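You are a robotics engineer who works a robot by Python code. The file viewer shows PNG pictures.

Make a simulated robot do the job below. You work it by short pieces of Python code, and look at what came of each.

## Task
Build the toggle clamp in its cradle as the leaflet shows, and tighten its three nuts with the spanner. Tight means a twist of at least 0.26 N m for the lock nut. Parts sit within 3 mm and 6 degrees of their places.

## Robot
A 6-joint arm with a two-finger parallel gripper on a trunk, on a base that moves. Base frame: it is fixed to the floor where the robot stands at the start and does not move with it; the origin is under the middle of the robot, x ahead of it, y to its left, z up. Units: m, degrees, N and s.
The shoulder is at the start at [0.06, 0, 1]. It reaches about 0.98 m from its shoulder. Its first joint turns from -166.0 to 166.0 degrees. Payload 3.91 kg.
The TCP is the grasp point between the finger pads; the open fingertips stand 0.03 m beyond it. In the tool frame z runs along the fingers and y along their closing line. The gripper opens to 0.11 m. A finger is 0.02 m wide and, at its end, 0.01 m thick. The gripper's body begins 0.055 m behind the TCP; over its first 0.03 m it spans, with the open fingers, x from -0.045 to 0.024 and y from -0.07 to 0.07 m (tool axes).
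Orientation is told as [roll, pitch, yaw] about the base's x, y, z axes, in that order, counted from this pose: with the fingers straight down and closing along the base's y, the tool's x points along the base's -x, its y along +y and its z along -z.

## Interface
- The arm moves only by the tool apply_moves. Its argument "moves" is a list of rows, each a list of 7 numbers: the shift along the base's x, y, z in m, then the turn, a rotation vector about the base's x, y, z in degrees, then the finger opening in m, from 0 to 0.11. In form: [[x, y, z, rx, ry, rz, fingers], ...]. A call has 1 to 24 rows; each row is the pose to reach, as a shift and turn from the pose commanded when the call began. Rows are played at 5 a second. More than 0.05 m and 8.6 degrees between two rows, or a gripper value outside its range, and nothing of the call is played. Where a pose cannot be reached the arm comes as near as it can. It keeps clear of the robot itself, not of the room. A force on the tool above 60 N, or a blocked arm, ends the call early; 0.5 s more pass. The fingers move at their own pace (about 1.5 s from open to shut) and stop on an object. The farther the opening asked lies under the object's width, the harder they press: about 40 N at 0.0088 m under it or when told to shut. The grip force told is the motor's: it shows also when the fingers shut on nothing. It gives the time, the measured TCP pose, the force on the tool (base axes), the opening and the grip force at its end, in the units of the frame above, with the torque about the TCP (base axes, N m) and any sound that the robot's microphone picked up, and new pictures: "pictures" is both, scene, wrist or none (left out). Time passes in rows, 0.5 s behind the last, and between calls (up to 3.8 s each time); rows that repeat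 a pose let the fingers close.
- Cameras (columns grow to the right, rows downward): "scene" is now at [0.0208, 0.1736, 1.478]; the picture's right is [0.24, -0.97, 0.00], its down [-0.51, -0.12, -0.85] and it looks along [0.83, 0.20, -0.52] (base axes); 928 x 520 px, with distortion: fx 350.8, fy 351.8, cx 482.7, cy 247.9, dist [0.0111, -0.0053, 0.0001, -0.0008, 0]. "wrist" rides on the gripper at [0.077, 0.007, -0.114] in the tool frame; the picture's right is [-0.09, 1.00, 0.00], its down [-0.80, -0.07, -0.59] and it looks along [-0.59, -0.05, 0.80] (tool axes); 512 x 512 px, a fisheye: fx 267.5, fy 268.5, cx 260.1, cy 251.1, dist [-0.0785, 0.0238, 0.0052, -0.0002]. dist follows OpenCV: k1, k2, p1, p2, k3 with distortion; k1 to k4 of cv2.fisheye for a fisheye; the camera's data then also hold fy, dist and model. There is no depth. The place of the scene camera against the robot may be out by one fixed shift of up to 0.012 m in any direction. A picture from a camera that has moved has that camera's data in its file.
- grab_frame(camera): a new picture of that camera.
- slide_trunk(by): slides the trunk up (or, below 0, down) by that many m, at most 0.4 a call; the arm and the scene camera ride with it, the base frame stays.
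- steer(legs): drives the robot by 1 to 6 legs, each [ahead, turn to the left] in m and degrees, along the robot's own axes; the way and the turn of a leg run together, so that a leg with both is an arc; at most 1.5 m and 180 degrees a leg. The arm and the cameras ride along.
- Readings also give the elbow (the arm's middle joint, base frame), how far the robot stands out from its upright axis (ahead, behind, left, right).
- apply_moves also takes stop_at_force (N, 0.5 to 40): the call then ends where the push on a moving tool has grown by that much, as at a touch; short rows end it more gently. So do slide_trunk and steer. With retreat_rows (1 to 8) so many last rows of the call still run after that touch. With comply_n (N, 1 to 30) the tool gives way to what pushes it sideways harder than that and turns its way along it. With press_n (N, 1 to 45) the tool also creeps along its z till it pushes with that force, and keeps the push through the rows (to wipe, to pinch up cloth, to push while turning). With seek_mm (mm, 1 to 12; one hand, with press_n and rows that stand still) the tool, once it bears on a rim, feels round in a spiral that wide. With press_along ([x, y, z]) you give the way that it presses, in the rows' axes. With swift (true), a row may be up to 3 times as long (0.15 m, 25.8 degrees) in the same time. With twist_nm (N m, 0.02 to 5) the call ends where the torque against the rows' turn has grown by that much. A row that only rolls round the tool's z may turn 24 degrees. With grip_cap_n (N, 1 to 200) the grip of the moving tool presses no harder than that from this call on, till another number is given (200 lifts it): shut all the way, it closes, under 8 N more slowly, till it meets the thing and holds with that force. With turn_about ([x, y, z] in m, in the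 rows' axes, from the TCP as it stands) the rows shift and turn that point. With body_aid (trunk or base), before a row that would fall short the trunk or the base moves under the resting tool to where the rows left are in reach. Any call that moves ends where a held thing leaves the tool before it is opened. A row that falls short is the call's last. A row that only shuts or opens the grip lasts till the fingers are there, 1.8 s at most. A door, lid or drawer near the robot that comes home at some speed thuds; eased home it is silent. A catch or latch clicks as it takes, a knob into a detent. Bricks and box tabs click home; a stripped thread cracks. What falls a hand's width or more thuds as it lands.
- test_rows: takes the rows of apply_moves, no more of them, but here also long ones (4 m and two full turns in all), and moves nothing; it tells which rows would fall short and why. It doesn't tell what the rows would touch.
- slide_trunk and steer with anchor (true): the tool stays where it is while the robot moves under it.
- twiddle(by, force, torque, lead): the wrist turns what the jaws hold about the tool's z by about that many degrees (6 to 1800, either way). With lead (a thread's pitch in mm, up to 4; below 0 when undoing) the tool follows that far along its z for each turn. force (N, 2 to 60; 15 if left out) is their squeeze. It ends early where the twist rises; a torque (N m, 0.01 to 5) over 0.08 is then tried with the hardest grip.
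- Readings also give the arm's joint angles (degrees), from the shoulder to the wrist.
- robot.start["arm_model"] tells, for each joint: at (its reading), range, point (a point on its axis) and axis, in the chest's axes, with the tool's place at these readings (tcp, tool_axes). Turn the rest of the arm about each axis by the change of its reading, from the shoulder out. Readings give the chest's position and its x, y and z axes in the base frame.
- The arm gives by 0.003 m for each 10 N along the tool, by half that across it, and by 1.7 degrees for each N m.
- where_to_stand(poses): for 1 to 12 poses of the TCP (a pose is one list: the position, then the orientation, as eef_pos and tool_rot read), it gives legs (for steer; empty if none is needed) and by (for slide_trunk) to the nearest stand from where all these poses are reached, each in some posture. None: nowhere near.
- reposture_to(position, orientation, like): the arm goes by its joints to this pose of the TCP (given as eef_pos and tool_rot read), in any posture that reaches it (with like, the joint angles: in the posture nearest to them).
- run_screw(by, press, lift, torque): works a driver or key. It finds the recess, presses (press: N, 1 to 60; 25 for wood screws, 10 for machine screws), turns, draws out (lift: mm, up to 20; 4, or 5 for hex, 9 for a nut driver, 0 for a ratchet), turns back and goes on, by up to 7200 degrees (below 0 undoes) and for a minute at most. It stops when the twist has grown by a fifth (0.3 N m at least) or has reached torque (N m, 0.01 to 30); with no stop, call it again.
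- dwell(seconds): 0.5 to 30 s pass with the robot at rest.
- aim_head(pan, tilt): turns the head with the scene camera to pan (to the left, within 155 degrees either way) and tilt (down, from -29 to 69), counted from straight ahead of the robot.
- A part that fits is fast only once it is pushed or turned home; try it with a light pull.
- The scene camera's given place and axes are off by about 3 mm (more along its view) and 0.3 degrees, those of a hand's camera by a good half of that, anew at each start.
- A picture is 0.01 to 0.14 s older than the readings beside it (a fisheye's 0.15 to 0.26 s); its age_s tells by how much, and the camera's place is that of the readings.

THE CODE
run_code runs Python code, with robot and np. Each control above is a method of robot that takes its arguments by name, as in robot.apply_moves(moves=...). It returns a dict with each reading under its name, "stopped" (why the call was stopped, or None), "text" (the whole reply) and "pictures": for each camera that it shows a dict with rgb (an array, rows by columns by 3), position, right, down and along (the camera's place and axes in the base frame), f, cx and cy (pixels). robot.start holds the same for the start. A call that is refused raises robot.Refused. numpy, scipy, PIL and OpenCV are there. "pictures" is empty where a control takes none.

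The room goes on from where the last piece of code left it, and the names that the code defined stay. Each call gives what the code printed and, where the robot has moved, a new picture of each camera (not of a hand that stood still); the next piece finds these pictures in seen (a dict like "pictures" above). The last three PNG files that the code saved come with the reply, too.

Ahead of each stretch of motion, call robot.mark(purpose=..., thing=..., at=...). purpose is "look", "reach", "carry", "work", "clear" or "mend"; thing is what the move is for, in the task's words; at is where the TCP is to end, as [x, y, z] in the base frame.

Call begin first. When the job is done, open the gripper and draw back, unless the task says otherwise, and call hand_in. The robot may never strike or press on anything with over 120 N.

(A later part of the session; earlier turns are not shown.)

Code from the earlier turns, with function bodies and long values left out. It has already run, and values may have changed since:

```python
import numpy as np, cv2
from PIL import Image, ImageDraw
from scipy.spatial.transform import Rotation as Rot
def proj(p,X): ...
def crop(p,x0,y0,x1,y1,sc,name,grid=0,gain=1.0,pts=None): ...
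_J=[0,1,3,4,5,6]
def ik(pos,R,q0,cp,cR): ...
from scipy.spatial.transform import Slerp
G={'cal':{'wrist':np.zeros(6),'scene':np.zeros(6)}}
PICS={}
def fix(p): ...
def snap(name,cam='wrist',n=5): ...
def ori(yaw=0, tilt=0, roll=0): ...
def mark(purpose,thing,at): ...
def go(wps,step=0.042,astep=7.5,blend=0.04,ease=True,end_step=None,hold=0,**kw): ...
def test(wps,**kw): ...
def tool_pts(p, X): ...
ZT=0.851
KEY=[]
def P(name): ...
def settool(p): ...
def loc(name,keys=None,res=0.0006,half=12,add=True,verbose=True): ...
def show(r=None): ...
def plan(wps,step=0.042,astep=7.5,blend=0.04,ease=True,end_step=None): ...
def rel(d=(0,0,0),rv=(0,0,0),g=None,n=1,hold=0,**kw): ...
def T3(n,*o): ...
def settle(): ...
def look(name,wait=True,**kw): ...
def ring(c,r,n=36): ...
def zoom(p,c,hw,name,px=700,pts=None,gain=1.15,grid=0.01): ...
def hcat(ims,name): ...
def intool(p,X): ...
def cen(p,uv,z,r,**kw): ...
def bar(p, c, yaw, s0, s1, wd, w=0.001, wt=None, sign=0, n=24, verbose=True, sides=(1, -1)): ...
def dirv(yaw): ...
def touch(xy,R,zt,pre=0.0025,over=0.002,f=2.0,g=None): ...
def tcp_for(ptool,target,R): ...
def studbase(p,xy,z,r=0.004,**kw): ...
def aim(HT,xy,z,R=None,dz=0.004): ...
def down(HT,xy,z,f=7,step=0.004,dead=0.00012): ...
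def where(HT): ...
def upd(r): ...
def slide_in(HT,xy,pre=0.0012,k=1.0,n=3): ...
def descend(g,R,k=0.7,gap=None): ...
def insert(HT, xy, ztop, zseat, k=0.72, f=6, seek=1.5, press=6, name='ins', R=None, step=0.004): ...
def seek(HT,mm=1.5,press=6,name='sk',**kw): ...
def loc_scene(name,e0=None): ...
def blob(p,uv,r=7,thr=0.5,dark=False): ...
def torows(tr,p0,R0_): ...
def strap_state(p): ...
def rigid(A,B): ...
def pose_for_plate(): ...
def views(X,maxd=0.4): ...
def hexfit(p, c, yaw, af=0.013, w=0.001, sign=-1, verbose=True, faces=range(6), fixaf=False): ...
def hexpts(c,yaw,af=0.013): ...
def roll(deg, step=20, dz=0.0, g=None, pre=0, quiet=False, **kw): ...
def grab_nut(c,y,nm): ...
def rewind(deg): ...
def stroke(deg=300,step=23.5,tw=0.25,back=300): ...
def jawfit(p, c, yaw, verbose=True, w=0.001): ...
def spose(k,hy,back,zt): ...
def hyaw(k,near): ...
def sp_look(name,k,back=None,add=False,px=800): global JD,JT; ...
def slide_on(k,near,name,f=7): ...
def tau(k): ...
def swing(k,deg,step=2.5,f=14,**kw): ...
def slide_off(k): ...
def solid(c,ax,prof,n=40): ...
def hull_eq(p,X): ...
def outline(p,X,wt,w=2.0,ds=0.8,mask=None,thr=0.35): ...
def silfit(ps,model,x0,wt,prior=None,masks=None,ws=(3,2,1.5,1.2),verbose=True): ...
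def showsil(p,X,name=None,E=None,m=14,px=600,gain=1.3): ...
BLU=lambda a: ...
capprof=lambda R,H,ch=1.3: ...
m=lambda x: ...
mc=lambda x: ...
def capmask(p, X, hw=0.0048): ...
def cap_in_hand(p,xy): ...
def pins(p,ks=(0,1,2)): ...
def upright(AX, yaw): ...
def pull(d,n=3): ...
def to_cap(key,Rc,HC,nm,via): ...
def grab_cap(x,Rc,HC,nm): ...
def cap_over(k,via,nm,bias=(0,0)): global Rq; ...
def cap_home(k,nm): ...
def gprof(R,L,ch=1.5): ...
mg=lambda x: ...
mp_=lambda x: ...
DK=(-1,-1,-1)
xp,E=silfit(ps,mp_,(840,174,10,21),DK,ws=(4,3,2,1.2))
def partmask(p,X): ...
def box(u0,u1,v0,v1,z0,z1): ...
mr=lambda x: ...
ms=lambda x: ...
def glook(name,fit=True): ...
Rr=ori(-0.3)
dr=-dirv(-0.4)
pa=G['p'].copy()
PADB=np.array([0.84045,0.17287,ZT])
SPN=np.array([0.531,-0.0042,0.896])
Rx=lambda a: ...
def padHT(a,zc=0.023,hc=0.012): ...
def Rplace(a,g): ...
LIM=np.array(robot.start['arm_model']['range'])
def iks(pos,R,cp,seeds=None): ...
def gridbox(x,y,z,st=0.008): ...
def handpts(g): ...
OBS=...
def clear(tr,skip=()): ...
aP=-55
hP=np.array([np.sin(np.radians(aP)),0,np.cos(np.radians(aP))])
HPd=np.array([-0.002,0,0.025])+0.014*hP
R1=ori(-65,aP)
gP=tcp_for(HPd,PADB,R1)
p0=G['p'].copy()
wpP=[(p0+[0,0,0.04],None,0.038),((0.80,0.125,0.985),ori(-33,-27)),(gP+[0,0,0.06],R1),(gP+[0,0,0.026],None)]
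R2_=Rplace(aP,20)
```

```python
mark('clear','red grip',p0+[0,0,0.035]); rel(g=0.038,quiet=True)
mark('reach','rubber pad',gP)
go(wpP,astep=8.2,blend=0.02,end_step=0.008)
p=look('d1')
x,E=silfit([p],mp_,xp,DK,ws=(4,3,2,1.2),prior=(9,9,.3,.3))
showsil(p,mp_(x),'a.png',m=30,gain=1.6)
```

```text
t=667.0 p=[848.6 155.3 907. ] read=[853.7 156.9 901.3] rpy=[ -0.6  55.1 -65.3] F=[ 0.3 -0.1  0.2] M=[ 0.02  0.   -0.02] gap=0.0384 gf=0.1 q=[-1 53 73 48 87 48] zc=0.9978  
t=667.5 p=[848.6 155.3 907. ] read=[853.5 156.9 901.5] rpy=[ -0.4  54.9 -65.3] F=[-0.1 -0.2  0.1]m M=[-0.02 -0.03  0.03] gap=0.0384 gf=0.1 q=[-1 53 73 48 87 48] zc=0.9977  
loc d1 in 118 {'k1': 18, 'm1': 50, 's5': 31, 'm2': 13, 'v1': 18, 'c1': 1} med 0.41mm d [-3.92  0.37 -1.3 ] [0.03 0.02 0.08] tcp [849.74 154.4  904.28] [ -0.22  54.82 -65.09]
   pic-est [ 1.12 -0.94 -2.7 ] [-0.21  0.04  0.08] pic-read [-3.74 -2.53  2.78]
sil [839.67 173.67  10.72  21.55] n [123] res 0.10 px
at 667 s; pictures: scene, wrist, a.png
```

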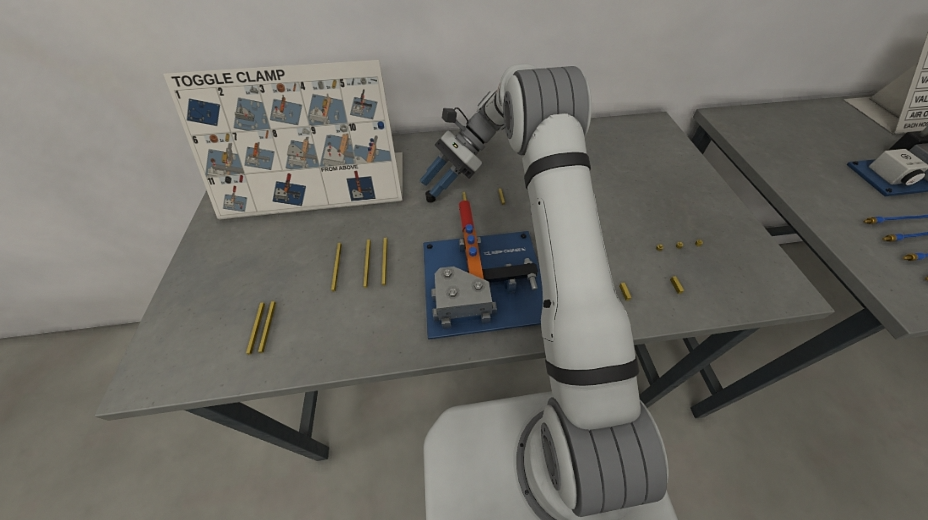

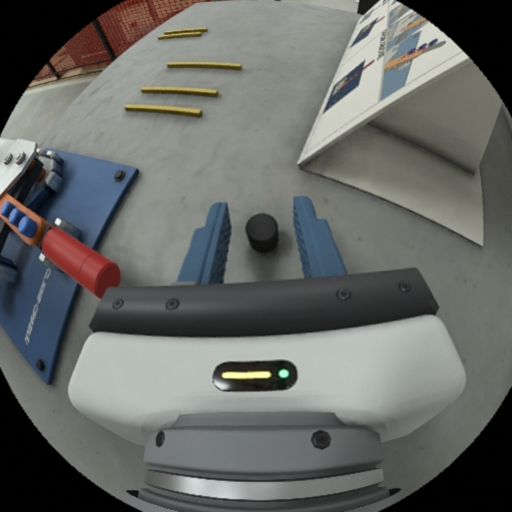

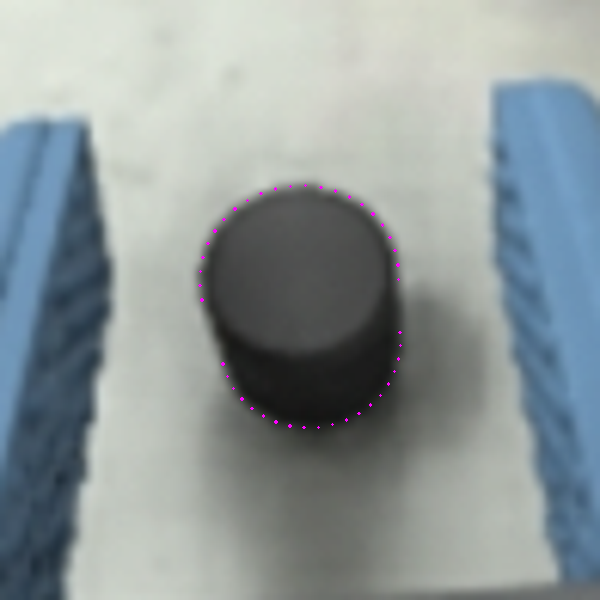

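```python
PADB=np.array([x[0]*1e-3,x[1]*1e-3,ZT]); gP=tcp_for(HPd,PADB,R1)
descend(gP+[0,0,0.0003],R1,k=0.75,gap=0.032)
rel(g=0.0,quiet=True)
p=look('d2',add=False)
def strip(p,hw):
    m=np.zeros(p['rgb'].shape[:2],np.uint8); Y=[(x,y,z) for x in(-0.035,0.025) for y in(-hw,hw) for z in(0.01,0.04)]
    cv2.fillConvexPoly(m,cv2.convexHull(np.round(proj(p,tool_pts(p,Y))).astype(np.int32)),1); return m
x2,E=silfit([p],mp_,x,DK,ws=(3,2,1.2),prior=(9,9,.05,.1),masks=[strip(p,0.007)])
HT=intool(p,np.array([x2[0]*1e-3,x2[1]*1e-3,ZT])); AX=np.array([0,0,-1.])@p['tR']; print(HT*1e3,AX)
showsil(p,mp_(x2),'a.png',m=30,gain=1.6)
```

```text
t=668.8 p=[848.3 155.7 881.3] read=[849.7 158.8 880.7] rpy=[ -0.2  55.4 -65.6] F=[ 0.3 -0.3 -0.1] M=[-0.   -0.01 -0.01] gap=0.0326 gf=0.1 q=[-1 55 74 49 85 46] zc=0.9977  
t=670.1 p=[848.3 155.7 881.3] read=[849.8 158.9 880.4] rpy=[ -0.2  55.4 -65.6] F=[ 0.2 -0.1  0.4]m M=[0.05 0.02 0.02] gap=0.0207 gf=40.1 q=[-1 55 74 49 85 46] zc=0.9978  
loc d2 in 384 {'d1': 290, 'k1': 21, 'v1': 39, 'm1': 71, 'm2': 8} med 0.30mm d [-2.95 -0.54 -0.18] [ 0.04 -0.    0.06] tcp [848.42 155.63 881.59] [  0.07  55.32 -65.32]
   pic-est [ 0.11 -0.09  0.31] [ 0.31  0.1  -0.38] pic-read [-1.38 -3.29  1.19]
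sil [840.19 173.81  10.73  21.55] n [40] res 0.09 px
[-13.7983   0.0731  33.8157] [-0.8224 -0.0007  0.569 ]
at 670 s; pictures: scene, wrist, a.png
```

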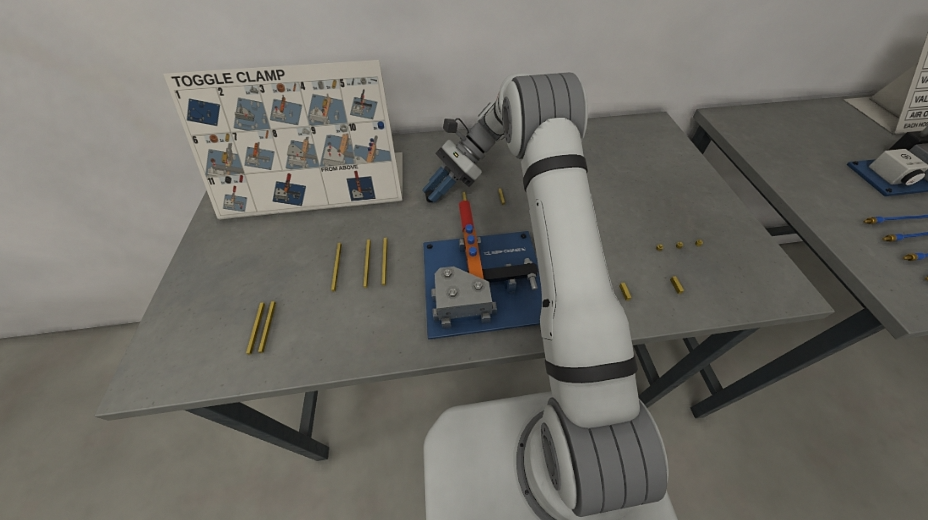

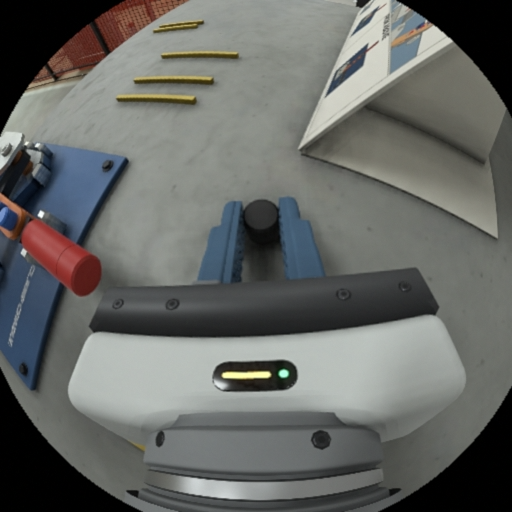

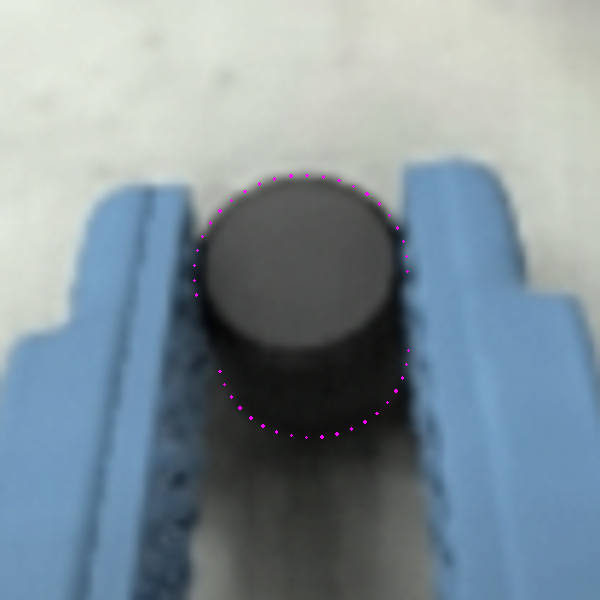

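```python
def level(AX,g,yaw=0):
    R=Rplace(-np.degrees(np.arctan2(-AX[0],AX[2])),g); a=R@AX; return Rot.from_rotvec(np.cross(a,dirv(yaw))).as_matrix()@R
R2_=level(AX,20); print(R2_@AX)
carry=tcp_for(HT,SPN+[-0.04+0.24,0,0.065],R2_); print(carry)
p0=G['p'].copy()
wq=[(p0+[0,-0.003,0.05],None),((0.80,0.09,1.0),Slerp([0,1],Rot.from_matrix([R1,R2_]))(0.45).as_matrix()),(carry,R2_)]
test(wq,astep=8.2,blend=0.03); tr=plan(wq,astep=8.2,blend=0.03); clear(tr[1:])
clear([(carry-[s,0,0],R2_,0.021) for s in np.arange(0,0.27,0.02)])
# the spindle, by colour against the blue plate
SIL=lambda a:-(a[...,2]-a[...,0])/(a.sum(2)+30)*600
names=['n19','sp12','sp13','n11','n12','n4','n5','sp14']
ps=[P(n) for n in names]
xs,E=silfit(ps,ms,(531,-4.5,896,4,0),SIL,masks=[partmask(p,box(525,548,-12,3,889,903)) for p in ps],ws=(3,2,1.5,1.2),prior=(9,9,9,2,0.3))
hcat([showsil(p,ms(xs),px=330,m=8,gain=1.1) for p in ps[:6]],'b.png')
```

```text
[ 1. -0. -0.]
[ 0.7004 -0.0111  0.9797]
rows 16 ik err 0.0000 end [ 12.   4. 136.  73.  24. -70.] min [ -0.   4.  74.  31.  24. -70.] max [ 12.  53. 136.  73.  88.  48.]
every row is in reach
[((44.8, 3), ('fing', 'grip')), ((48.3, 0), ('fing', 'table')), ((48.8, 0), ('fing', 'leaflet')), ((50.2, 0), ('body', 'grip')), ((62.0, 0), ('body', 'rod')), ((65.2, 11), ('fing', 'handle')), ((67.3, 0), ('fing', 'rod')), ((68.8, 0), ('body', 'table'))]
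[((39.5, 6), ('fing', 'spindle')), ((39.6, 6), ('fing', 'arm')), ((57.9, 6), ('fing', 'posts')), ((59.1, 10), ('fing', 'base')), ((67.7, 1), ('fing', 'handle')), ((80.2, 0), ('fing', 'grip')), ((82.6, 1), ('fing', 'plate')), ((84.8, 0), ('cam', 'arm'))]
sil [531.71  -4.45 898.57   5.16   0.3 ] n [80, 41, 42, 30, 27, 32, 35, 36] res 0.29 px
at 670 s; pictures: scene, wrist, b.png
```

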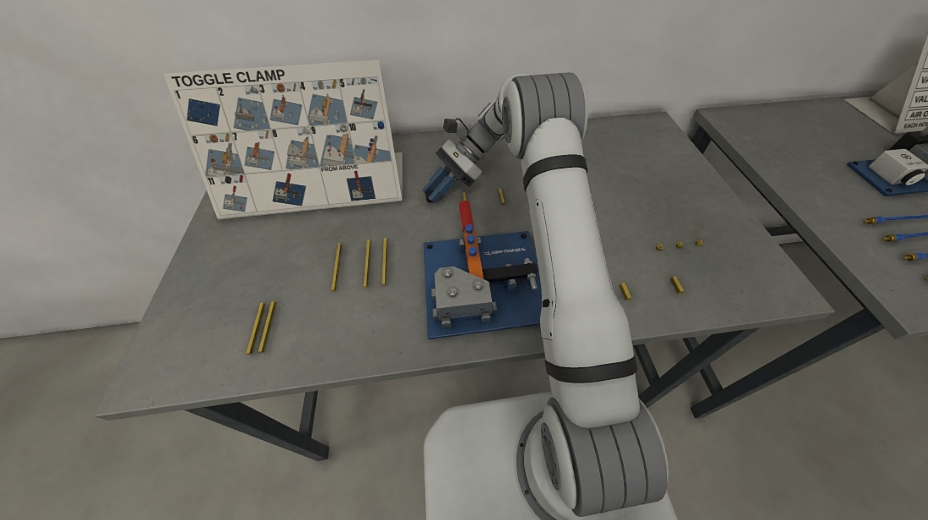

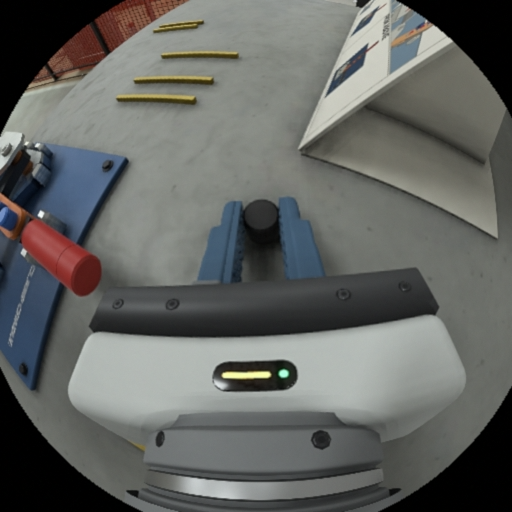

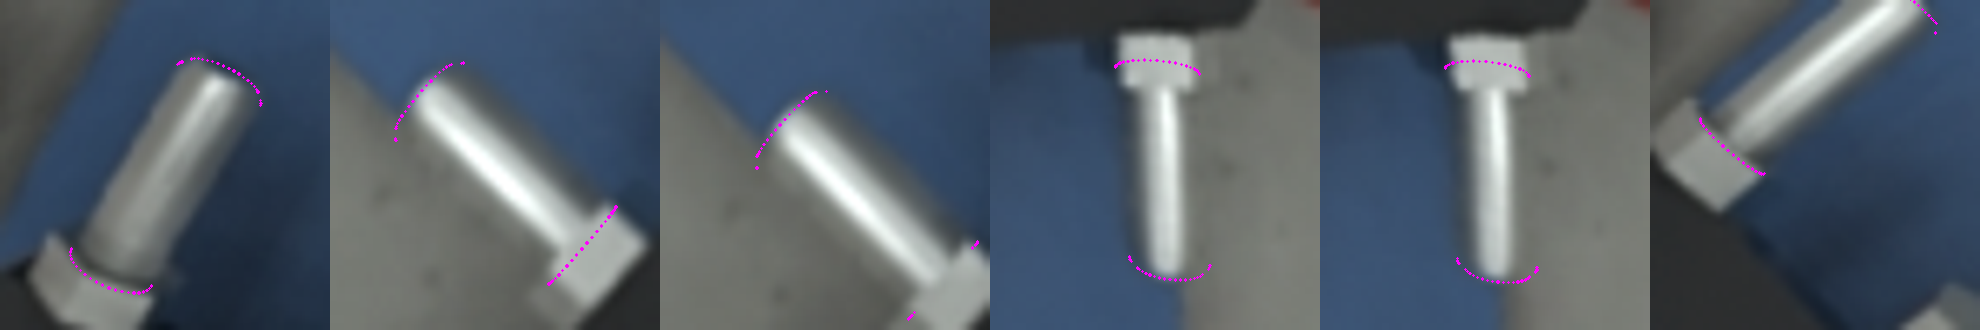

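```python
mark('carry','rubber pad',tcp_for(HT,SPN+[0.013,0,0],R2_))
go(wq,astep=8.2,blend=0.03)
m0=G['mp'].copy(); e0=G['p'].copy()
r=upd(robot.steer(legs=[[-0.24,0]])); print(r['robot x, y, heading'],r['stopped'])
G['p']=e0+(G['mp']-m0); show()
snap('d3','wrist'); p=loc('d3',add=False); 
Image.fromarray(p['rgb']).resize((1024,1024),Image.BICUBIC).save('a.png')
```

```text
t=674.0 p=[700.4 -11.1 979.7] read=[701.1  -9.  979.8] rpy=[ 23.7 -32.8 -13.4] F=[-0.3 -0.5  0.9] M=[ 0.01 -0.01 -0.01] gap=0.0207 gf=40.1 q=[ 11   4 136  74  23 -71] zc=0.9977  
[-0.0411, -0.0123, 16.3] None
t=675.8 p=[458.5 -15.9 979.1] read=[459.2 -13.8 979.2] rpy=[ 23.7 -32.8 -14. ] F=[-1.   0.6  0. ] M=[-0.03 -0.02 -0.02] gap=0.0207 gf=40.4 q=[ 11   4 136  74  23 -71] zc=0.9964  
loc d3 in 1 {'t3': 2, 'w3': 1, 's5': 6, 'W2': 6} med 4.10mm d [-3.1   2.11 -0.07] [0.03 0.02 0.  ] tcp [452.94 -11.99 981.38] [ 23.71 -32.86 -13.97]
at 676 s; pictures: scene, wrist, a.png
```

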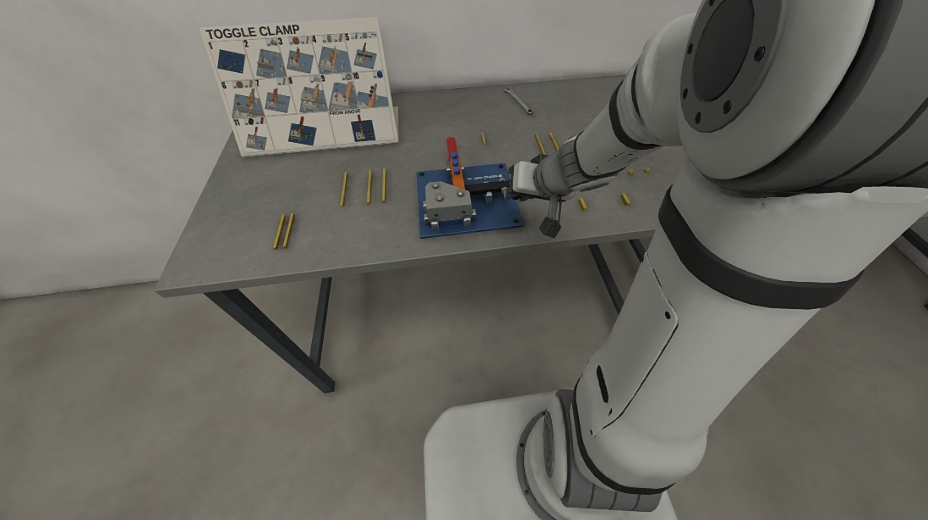

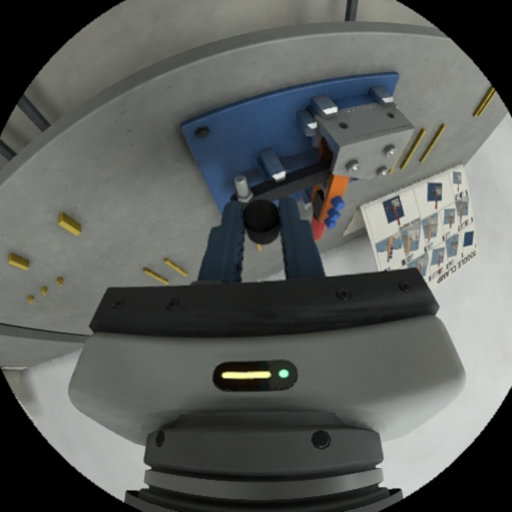

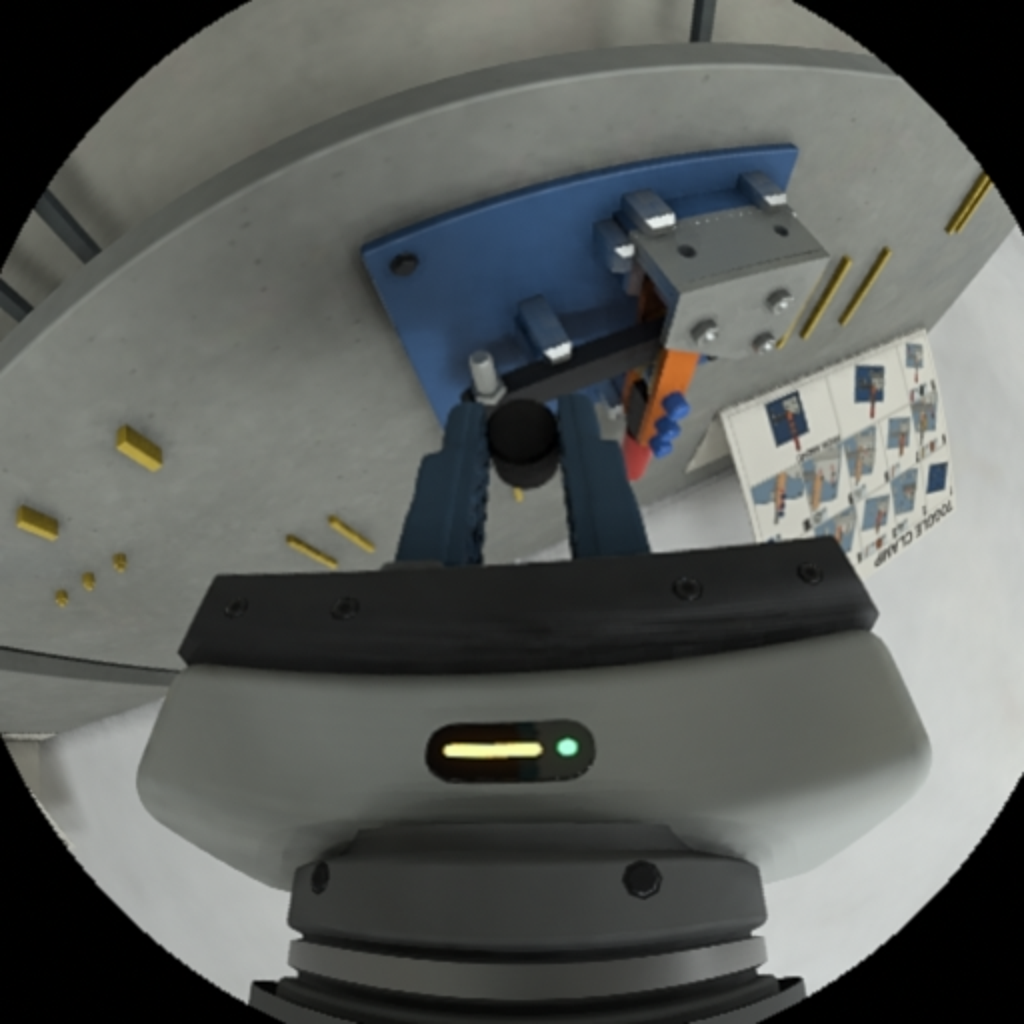

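```python
p=settool(fix(PICS['d3']))
for n in('cc5','n19','n21'):
    q=P(n); zoom(q,(0.49,-0.025,0.857),0.02,None,px=400,grid=0.005)
hcat([zoom(P('cc3'),(0.49,-0.025,0.857),0.02,None,px=500,grid=0.005,gain=1.4),zoom(P('n18'),(0.49,-0.025,0.857),0.02,None,px=500,grid=0.005,gain=1.4),zoom(P('p4'),(0.49,0.187,0.857),0.02,None,px=500,grid=0.005,gain=1.4)],'b.png')
K3=np.array([(0.481,-0.035,0.857),(0.481,0.195,0.857),(0.5387,0.0984,0.9256),(0.5316,0.1446,0.9256),(0.5734,0.1502,0.9256),(0.6164,0.0976,0.9252),(0.531,-0.0042,0.896)])
crop(p,170,60,430,250,5,'a.png',grid=20,gain=1.3,pts=proj(p,K3)); print(proj(p,K3))
```

```text
[[183.2042 134.0991]
 [394.5312  79.5478]
 [351.9855 176.3094]
 [388.2929 160.4001]
 [380.8155 180.1007]
 [337.5068 211.1646]
 [241.074  183.9698]]
at 676 s; pictures: b.png, a.png
```

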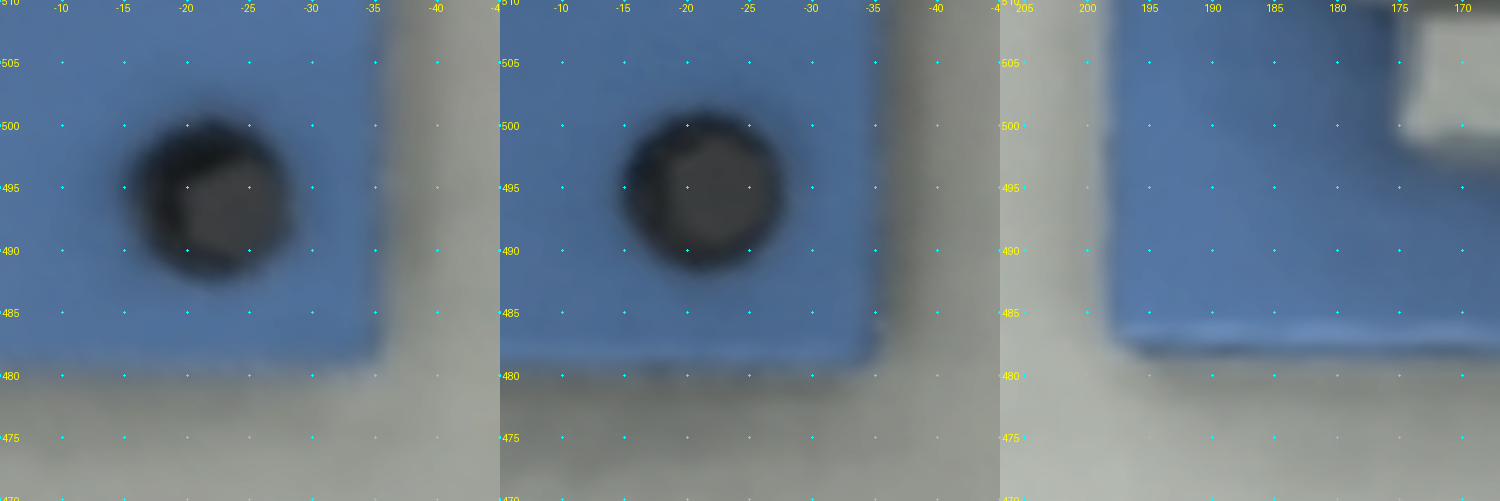

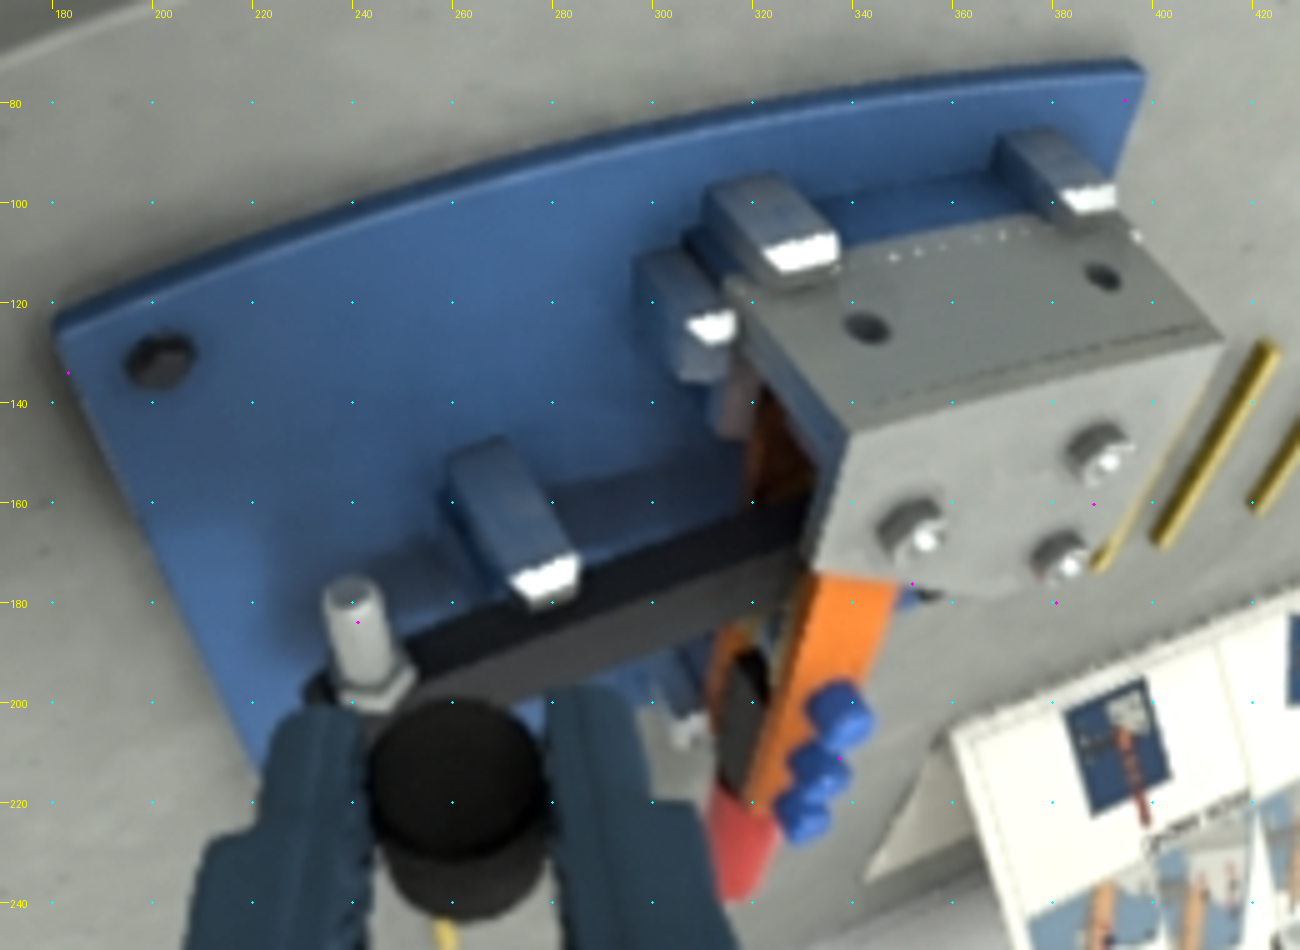

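```python
settle(); show(); snap('d4','wrist'); p=settool(fix(PICS['d4']))
K3[0]=(0.4807,-0.0355,0.857); K3[1]=(0.482,0.198,0.857)
crop(p,170,60,430,250,5,'a.png',grid=20,gain=1.3,pts=proj(p,K3))
p=loc('d4',add=False)
```

```text
t=676.3 p=[458.5 -15.9 979.1] read=[461.2 -13.2 978.7] rpy=[ 23.6 -32.7 -14. ] F=[-0.3  0.  -0.4]m M=[-0.01 -0.01 -0.01] gap=0.0207 gf=40.1 q=[ 11   4 136  74  23 -71] zc=0.9972  
loc d4 in 462 {'t3': 217, 'w3': 62, 'cr1': 150, 'W2': 71, 's5': 31, 'h3': 12} med 0.48mm d [ 1.2   0.71 -0.12] [ 0.16 -0.11 -0.07] tcp [457.21 -14.56 980.13] [ 23.74 -32.85 -14.01]
at 676 s; pictures: scene, wrist, a.png
```

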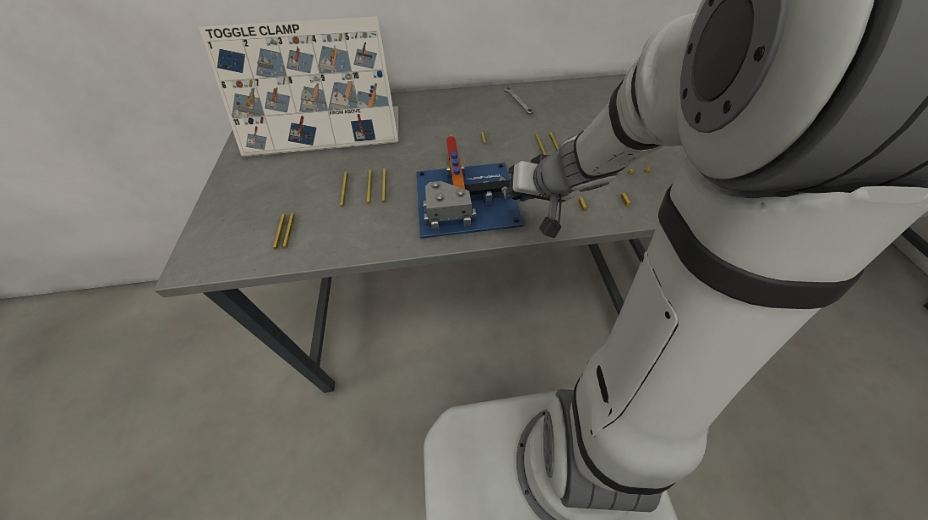

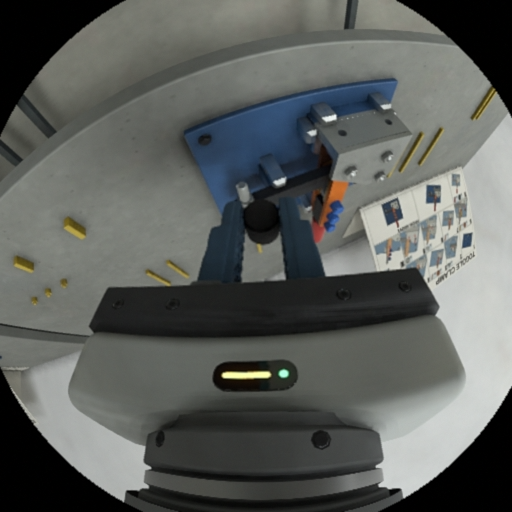

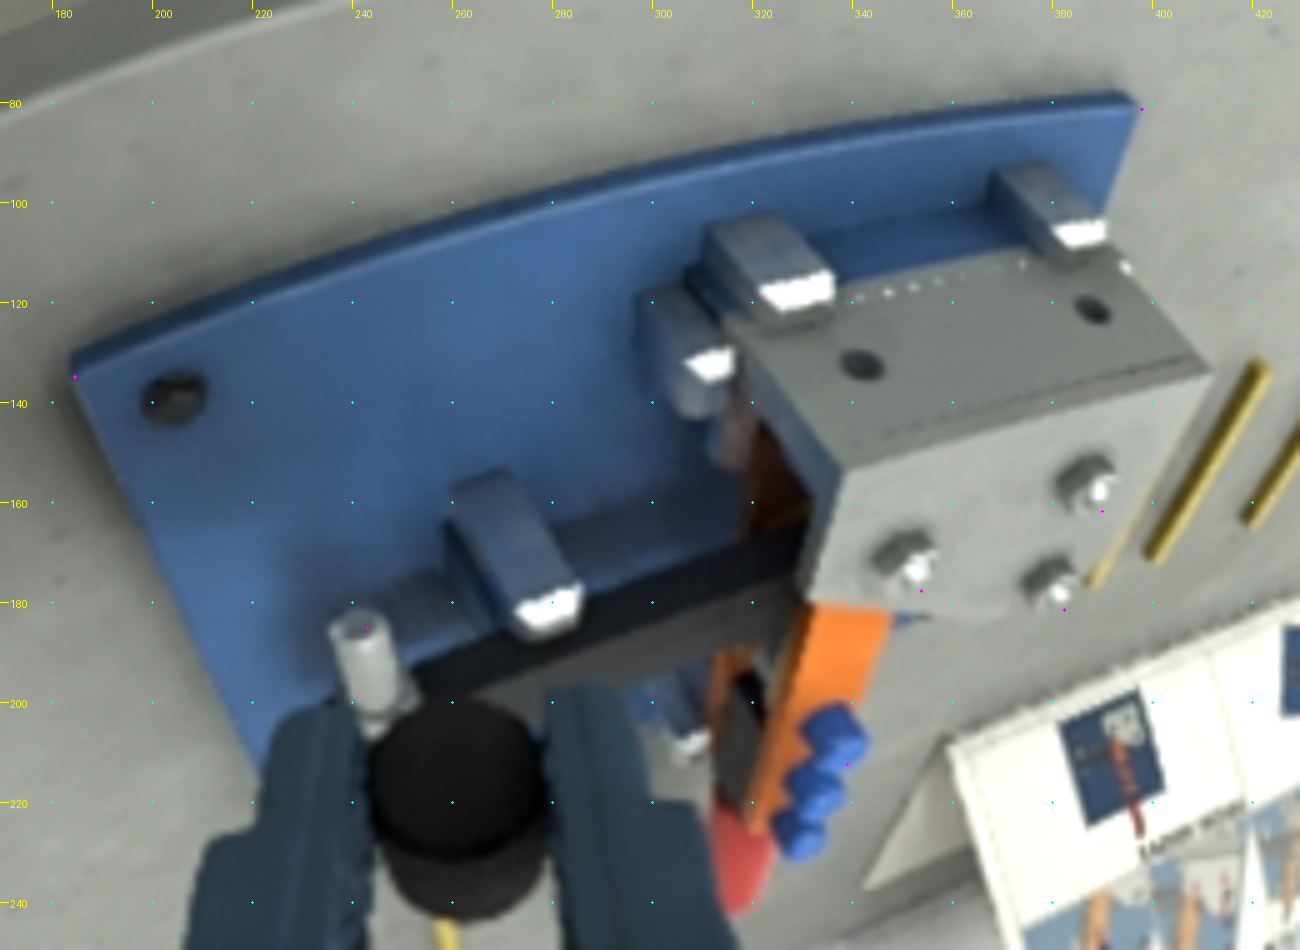

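```python
G['p']=p['tp'].copy(); G['R']=p['tR'].copy(); G['off']=G['p']-G['mp']; G['offR']=G['R']@G['mR'].T; KEY.append('d4')
ms=lambda x: solid(np.array(x[:3])*1e-3,dirv(x[4]),[(0,(x[3]-1.3)*1e-3),(0.0013,x[3]*1e-3),(0.022,x[3]*1e-3)])
ps=[p]+[P(n) for n in('n19','n4','n5','n18')]
mk=[partmask(p,box(525,538,-12,3,889,903))]+[partmask(q,box(525,548,-12,3,889,903)) for q in ps[1:]]
xs,E=silfit(ps,ms,(531.3,-4.8,896,4.9,0),SIL,masks=mk,ws=(2,1.5,1.2),prior=(9,9,9,2,0.3))
hcat([showsil(q,ms(xs),px=400,m=8,gain=1.3) for q in ps[:4]],'b.png')
SPN=np.array([xs[0]*1e-3,xs[1]*1e-3,0.896])
tg=tcp_for(HT,SPN+[-0.036,0,0],R2_)
go([(tg+[0,0,0.02],R2_),(tg,None)],step=0.025,blend=0.01,end_step=0.005)
p=look('d5'); print(where(HT)*1e3,G['R']@AX)
padm=lambda p,H: solid(tool_pts(p,H),-(p['tR']@AX),capprof(10.7,21.6,1.5))
crop(p,200,180,330,300,8,'a.png',gain=1.5,pts=np.vstack([hull_eq(p,padm(p,HT))[0],proj(p,solid(SPN,(1,0,0),[(0,0.0036),(0.0013,0.0049)],16))]))
```

```text
sil [532.03  -4.59 897.88   5.25   0.05] n [17, 79, 25, 24, 76] res 0.12 px
t=677.9 p=[465.4 -11.5 914.7] read=[468.  -10.2 912.9] rpy=[ 23.6 -32.2 -13.3] F=[0.6 1.  0.9] M=[ 0.04 -0.    0.01] gap=0.0207 gf=39.8 q=[ 10  13 138 100  23 -99] zc=0.9973  
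t=678.4 p=[465.4 -11.5 914.7] read=[468.1 -10.1 913. ] rpy=[ 23.6 -32.3 -13.1] F=[ 0.2  0.4 -0.3]m M=[ 0.01 -0.    0.  ] gap=0.0207 gf=39.9 q=[ 10  13 138 100  23 -99] zc=0.9972  
loc d5 in 207 {'d4': 136, 't3': 98, 'w3': 6, 'cr1': 5, 'W2': 6, 's5': 1} med 0.35mm d [ 0.67 -0.45  0.21] [ 0.13  0.04 -0.09] tcp [466.31 -11.57 915.07] [ 23.72 -32.33 -13.24]
   pic-est [ 0.87 -0.06  0.35] [-0.13  0.03 -0.05] pic-read [-1.74 -1.51  2.07]
[496.8965  -4.7183 896.3175] [ 1.     -0.0008 -0.0005]
at 678 s; pictures: scene, wrist, b.png, a.png
```

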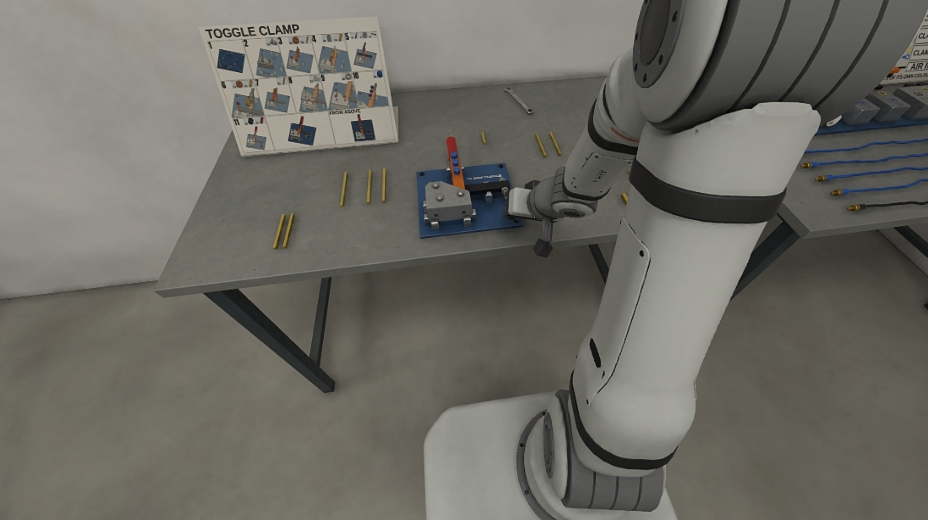

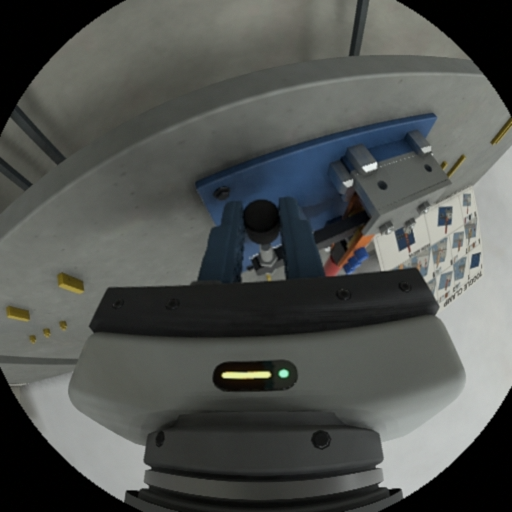

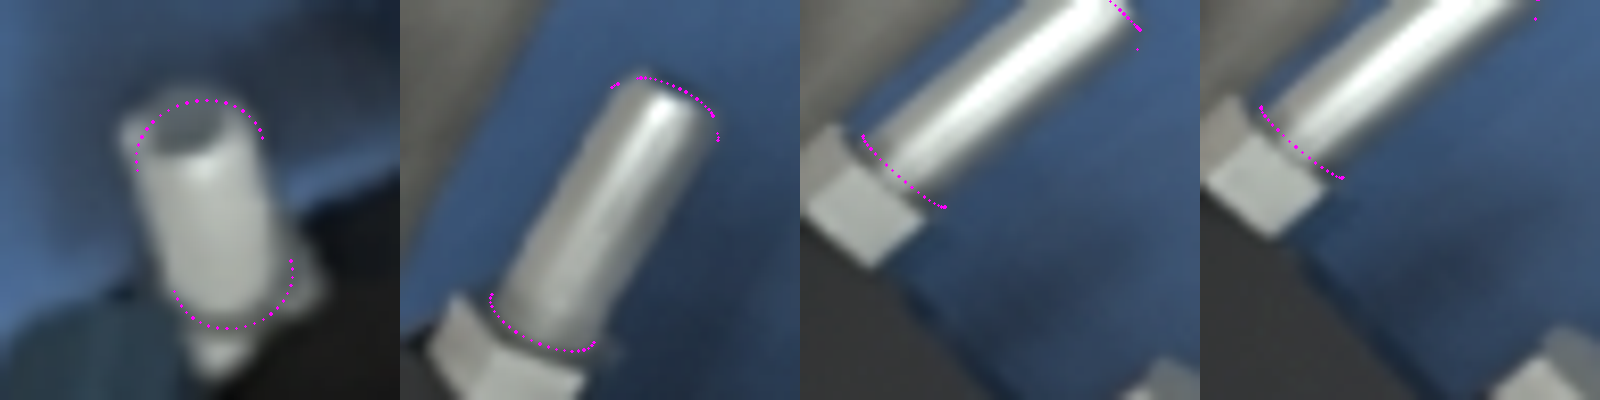

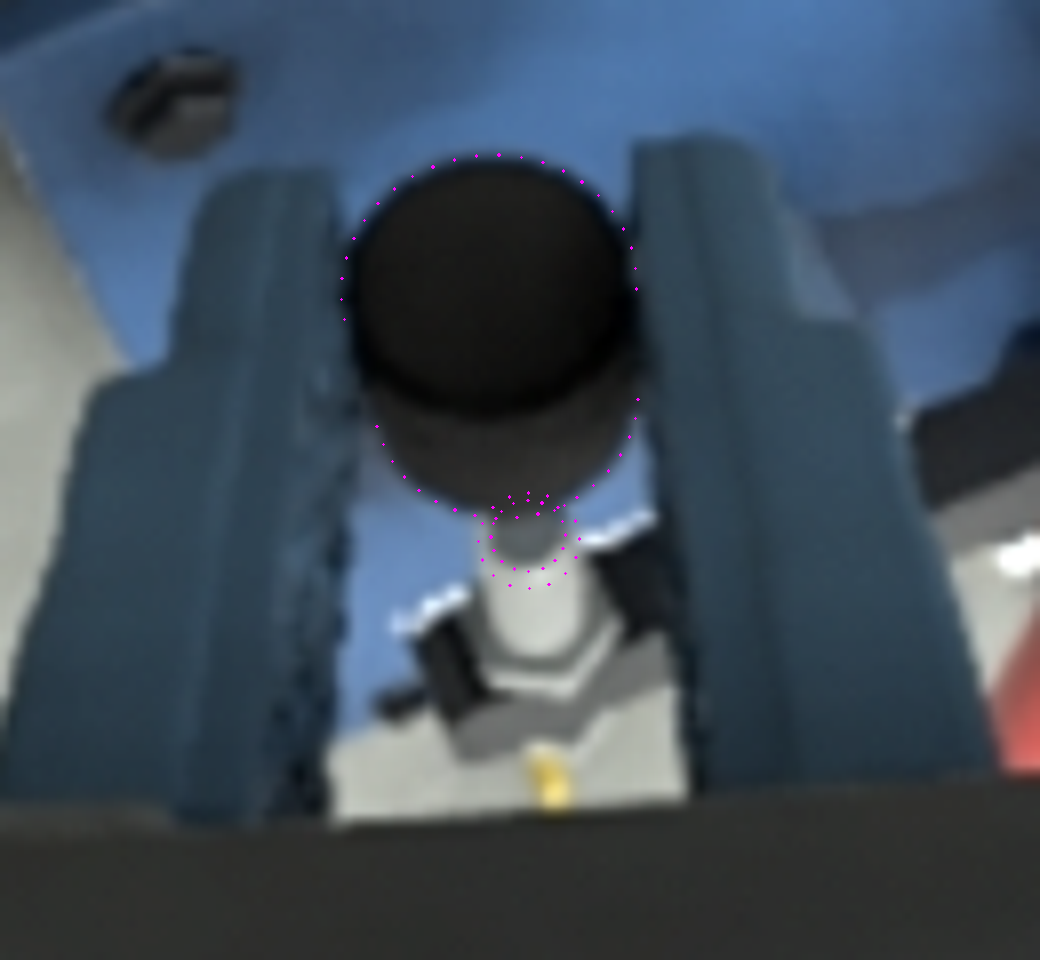

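```python
SPN=np.array([0.532,-0.0047,0.8959])
a=tcp_for(HT,SPN+[-0.02,0,0],R2_); b=tcp_for(HT,SPN+[0.008,0,0],R2_)
go([(a,R2_),(b,None)],step=0.0045,blend=0.002,ease=False,stop_at_force=6)
p=look('d6',add=False); print(where(HT)*1e3,G['R']@AX)
crop(p,200,180,330,300,8,'a.png',gain=1.5,pts=np.vstack([hull_eq(p,padm(p,HT))[0],proj(p,solid(SPN+[0.0235,0,0],(1,0,0),[(0,0.005)],16))]))
```

```text
t=680.9 p=[509.4 -11.6 914.6] read=[511.   -9.9 913.3] rpy=[ 23.6 -32.3 -13.1] F=[ 0.3 -0.4  0.6] M=[-0.    0.02  0.  ] gap=0.0207 gf=39.9 q=[  9  18 131  95  22 -92] zc=0.9972  
t=681.4 p=[509.4 -11.6 914.6] read=[511.4 -10.1 913.1] rpy=[ 23.6 -32.3 -13.1] F=[-0.  -0.5  0.3]m M=[ 0.03  0.02 -0.01] gap=0.0207 gf=40.3 q=[  9  18 131  95  22 -92] zc=0.9972  
loc d6 in 251 {'t3': 110, 'd5': 59, 'cr1': 63, 'W2': 29, 'd4': 58} med 0.37mm d [ 1.21 -0.51  0.63] [ 0.13  0.01 -0.02] tcp [509.46 -11.67 914.5 ] [ 23.69 -32.34 -13.23]
   pic-est [ 0.05 -0.05 -0.13] [-0.15  0.02 -0.05] pic-read [-1.93 -1.59  1.4 ]
[540.047   -4.8303 895.7427] [ 1.     -0.001  -0.0004]
at 681 s; pictures: scene, wrist, a.png
```

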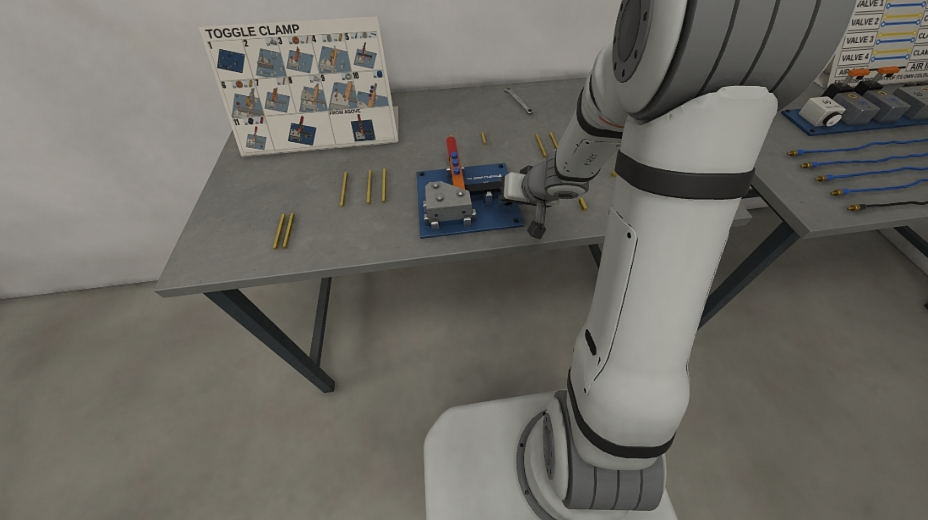

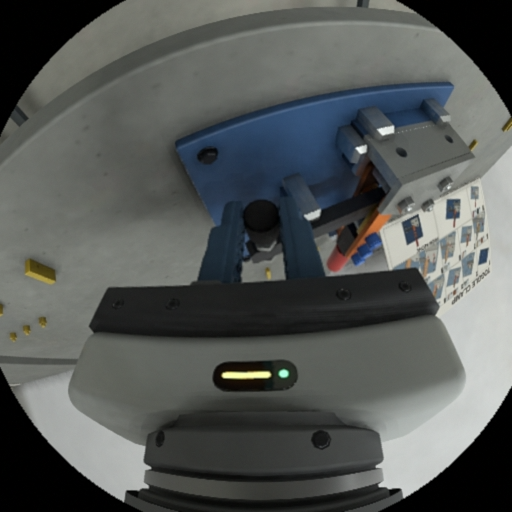

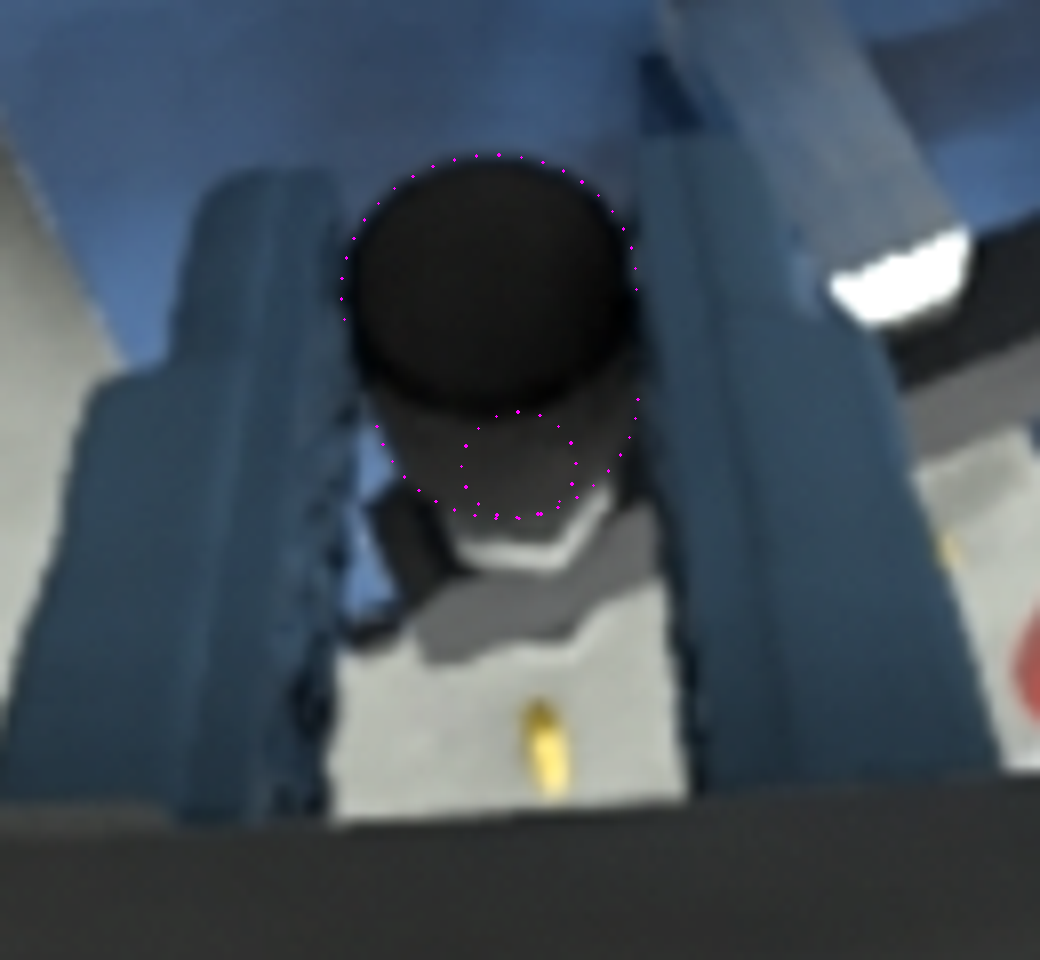

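```python
mark('work','rubber pad',tcp_for(HT,SPN+[0.014,0,0],R2_))
r=rel(d=(0.016,0,0),n=8,stop_at_force=16)
p=look('d7',add=False); print(where(HT)*1e3,G['R']@AX)
crop(p,200,180,330,300,8,'a.png',gain=1.5,pts=np.vstack([hull_eq(p,padm(p,HT))[0]]))
```

```text
t=683.2 p=[513.6 -12.1 914.5] read=[515.5 -10.5 913.1] rpy=[ 23.4 -32.1 -13. ] F=[-4.8 -3.6 -0.3] M=[-0.02  0.08  0.07] gap=0.0207 gf=40.2 q=[  9  18 130  93  22 -90] zc=0.9973 STOP:stopped in row 6: the force on the tool changed by as much as was asked; the commanded pose now lies on the row's line, as far along as the tool got ['heard: snap', "stopped in row 6: the force on the tool changed by as much as was asked; the commanded pose now lies on the row's line, as far along as the tool got"]
t=683.7 p=[513.6 -12.1 914.5] read=[515.5 -10.5 913.1] rpy=[ 23.4 -32.1 -13. ] F=[-4.  -1.6  0.3]m M=[-0.03  0.06  0.07] gap=0.0207 gf=39.4 q=[  9  18 130  93  22 -90] zc=0.9972  
loc d7 in 206 {'t3': 95, 'h3': 13, 'cr1': 69, 'W2': 30, 'd5': 53, 's5': 7} med 0.39mm d [ 0.56 -0.93 -1.38] [ 0.12  0.12 -0.02] tcp [513.03 -11.94 915.04] [ 23.59 -32.26 -13.  ]
   pic-est [-0.59  0.17  0.55] [ 0.05 -0.13  0.18] pic-read [-2.52 -1.42  1.94]
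[543.5579  -5.037  896.2248] [ 1.      0.0021 -0.0023]
at 684 s; pictures: scene, wrist, a.png
```

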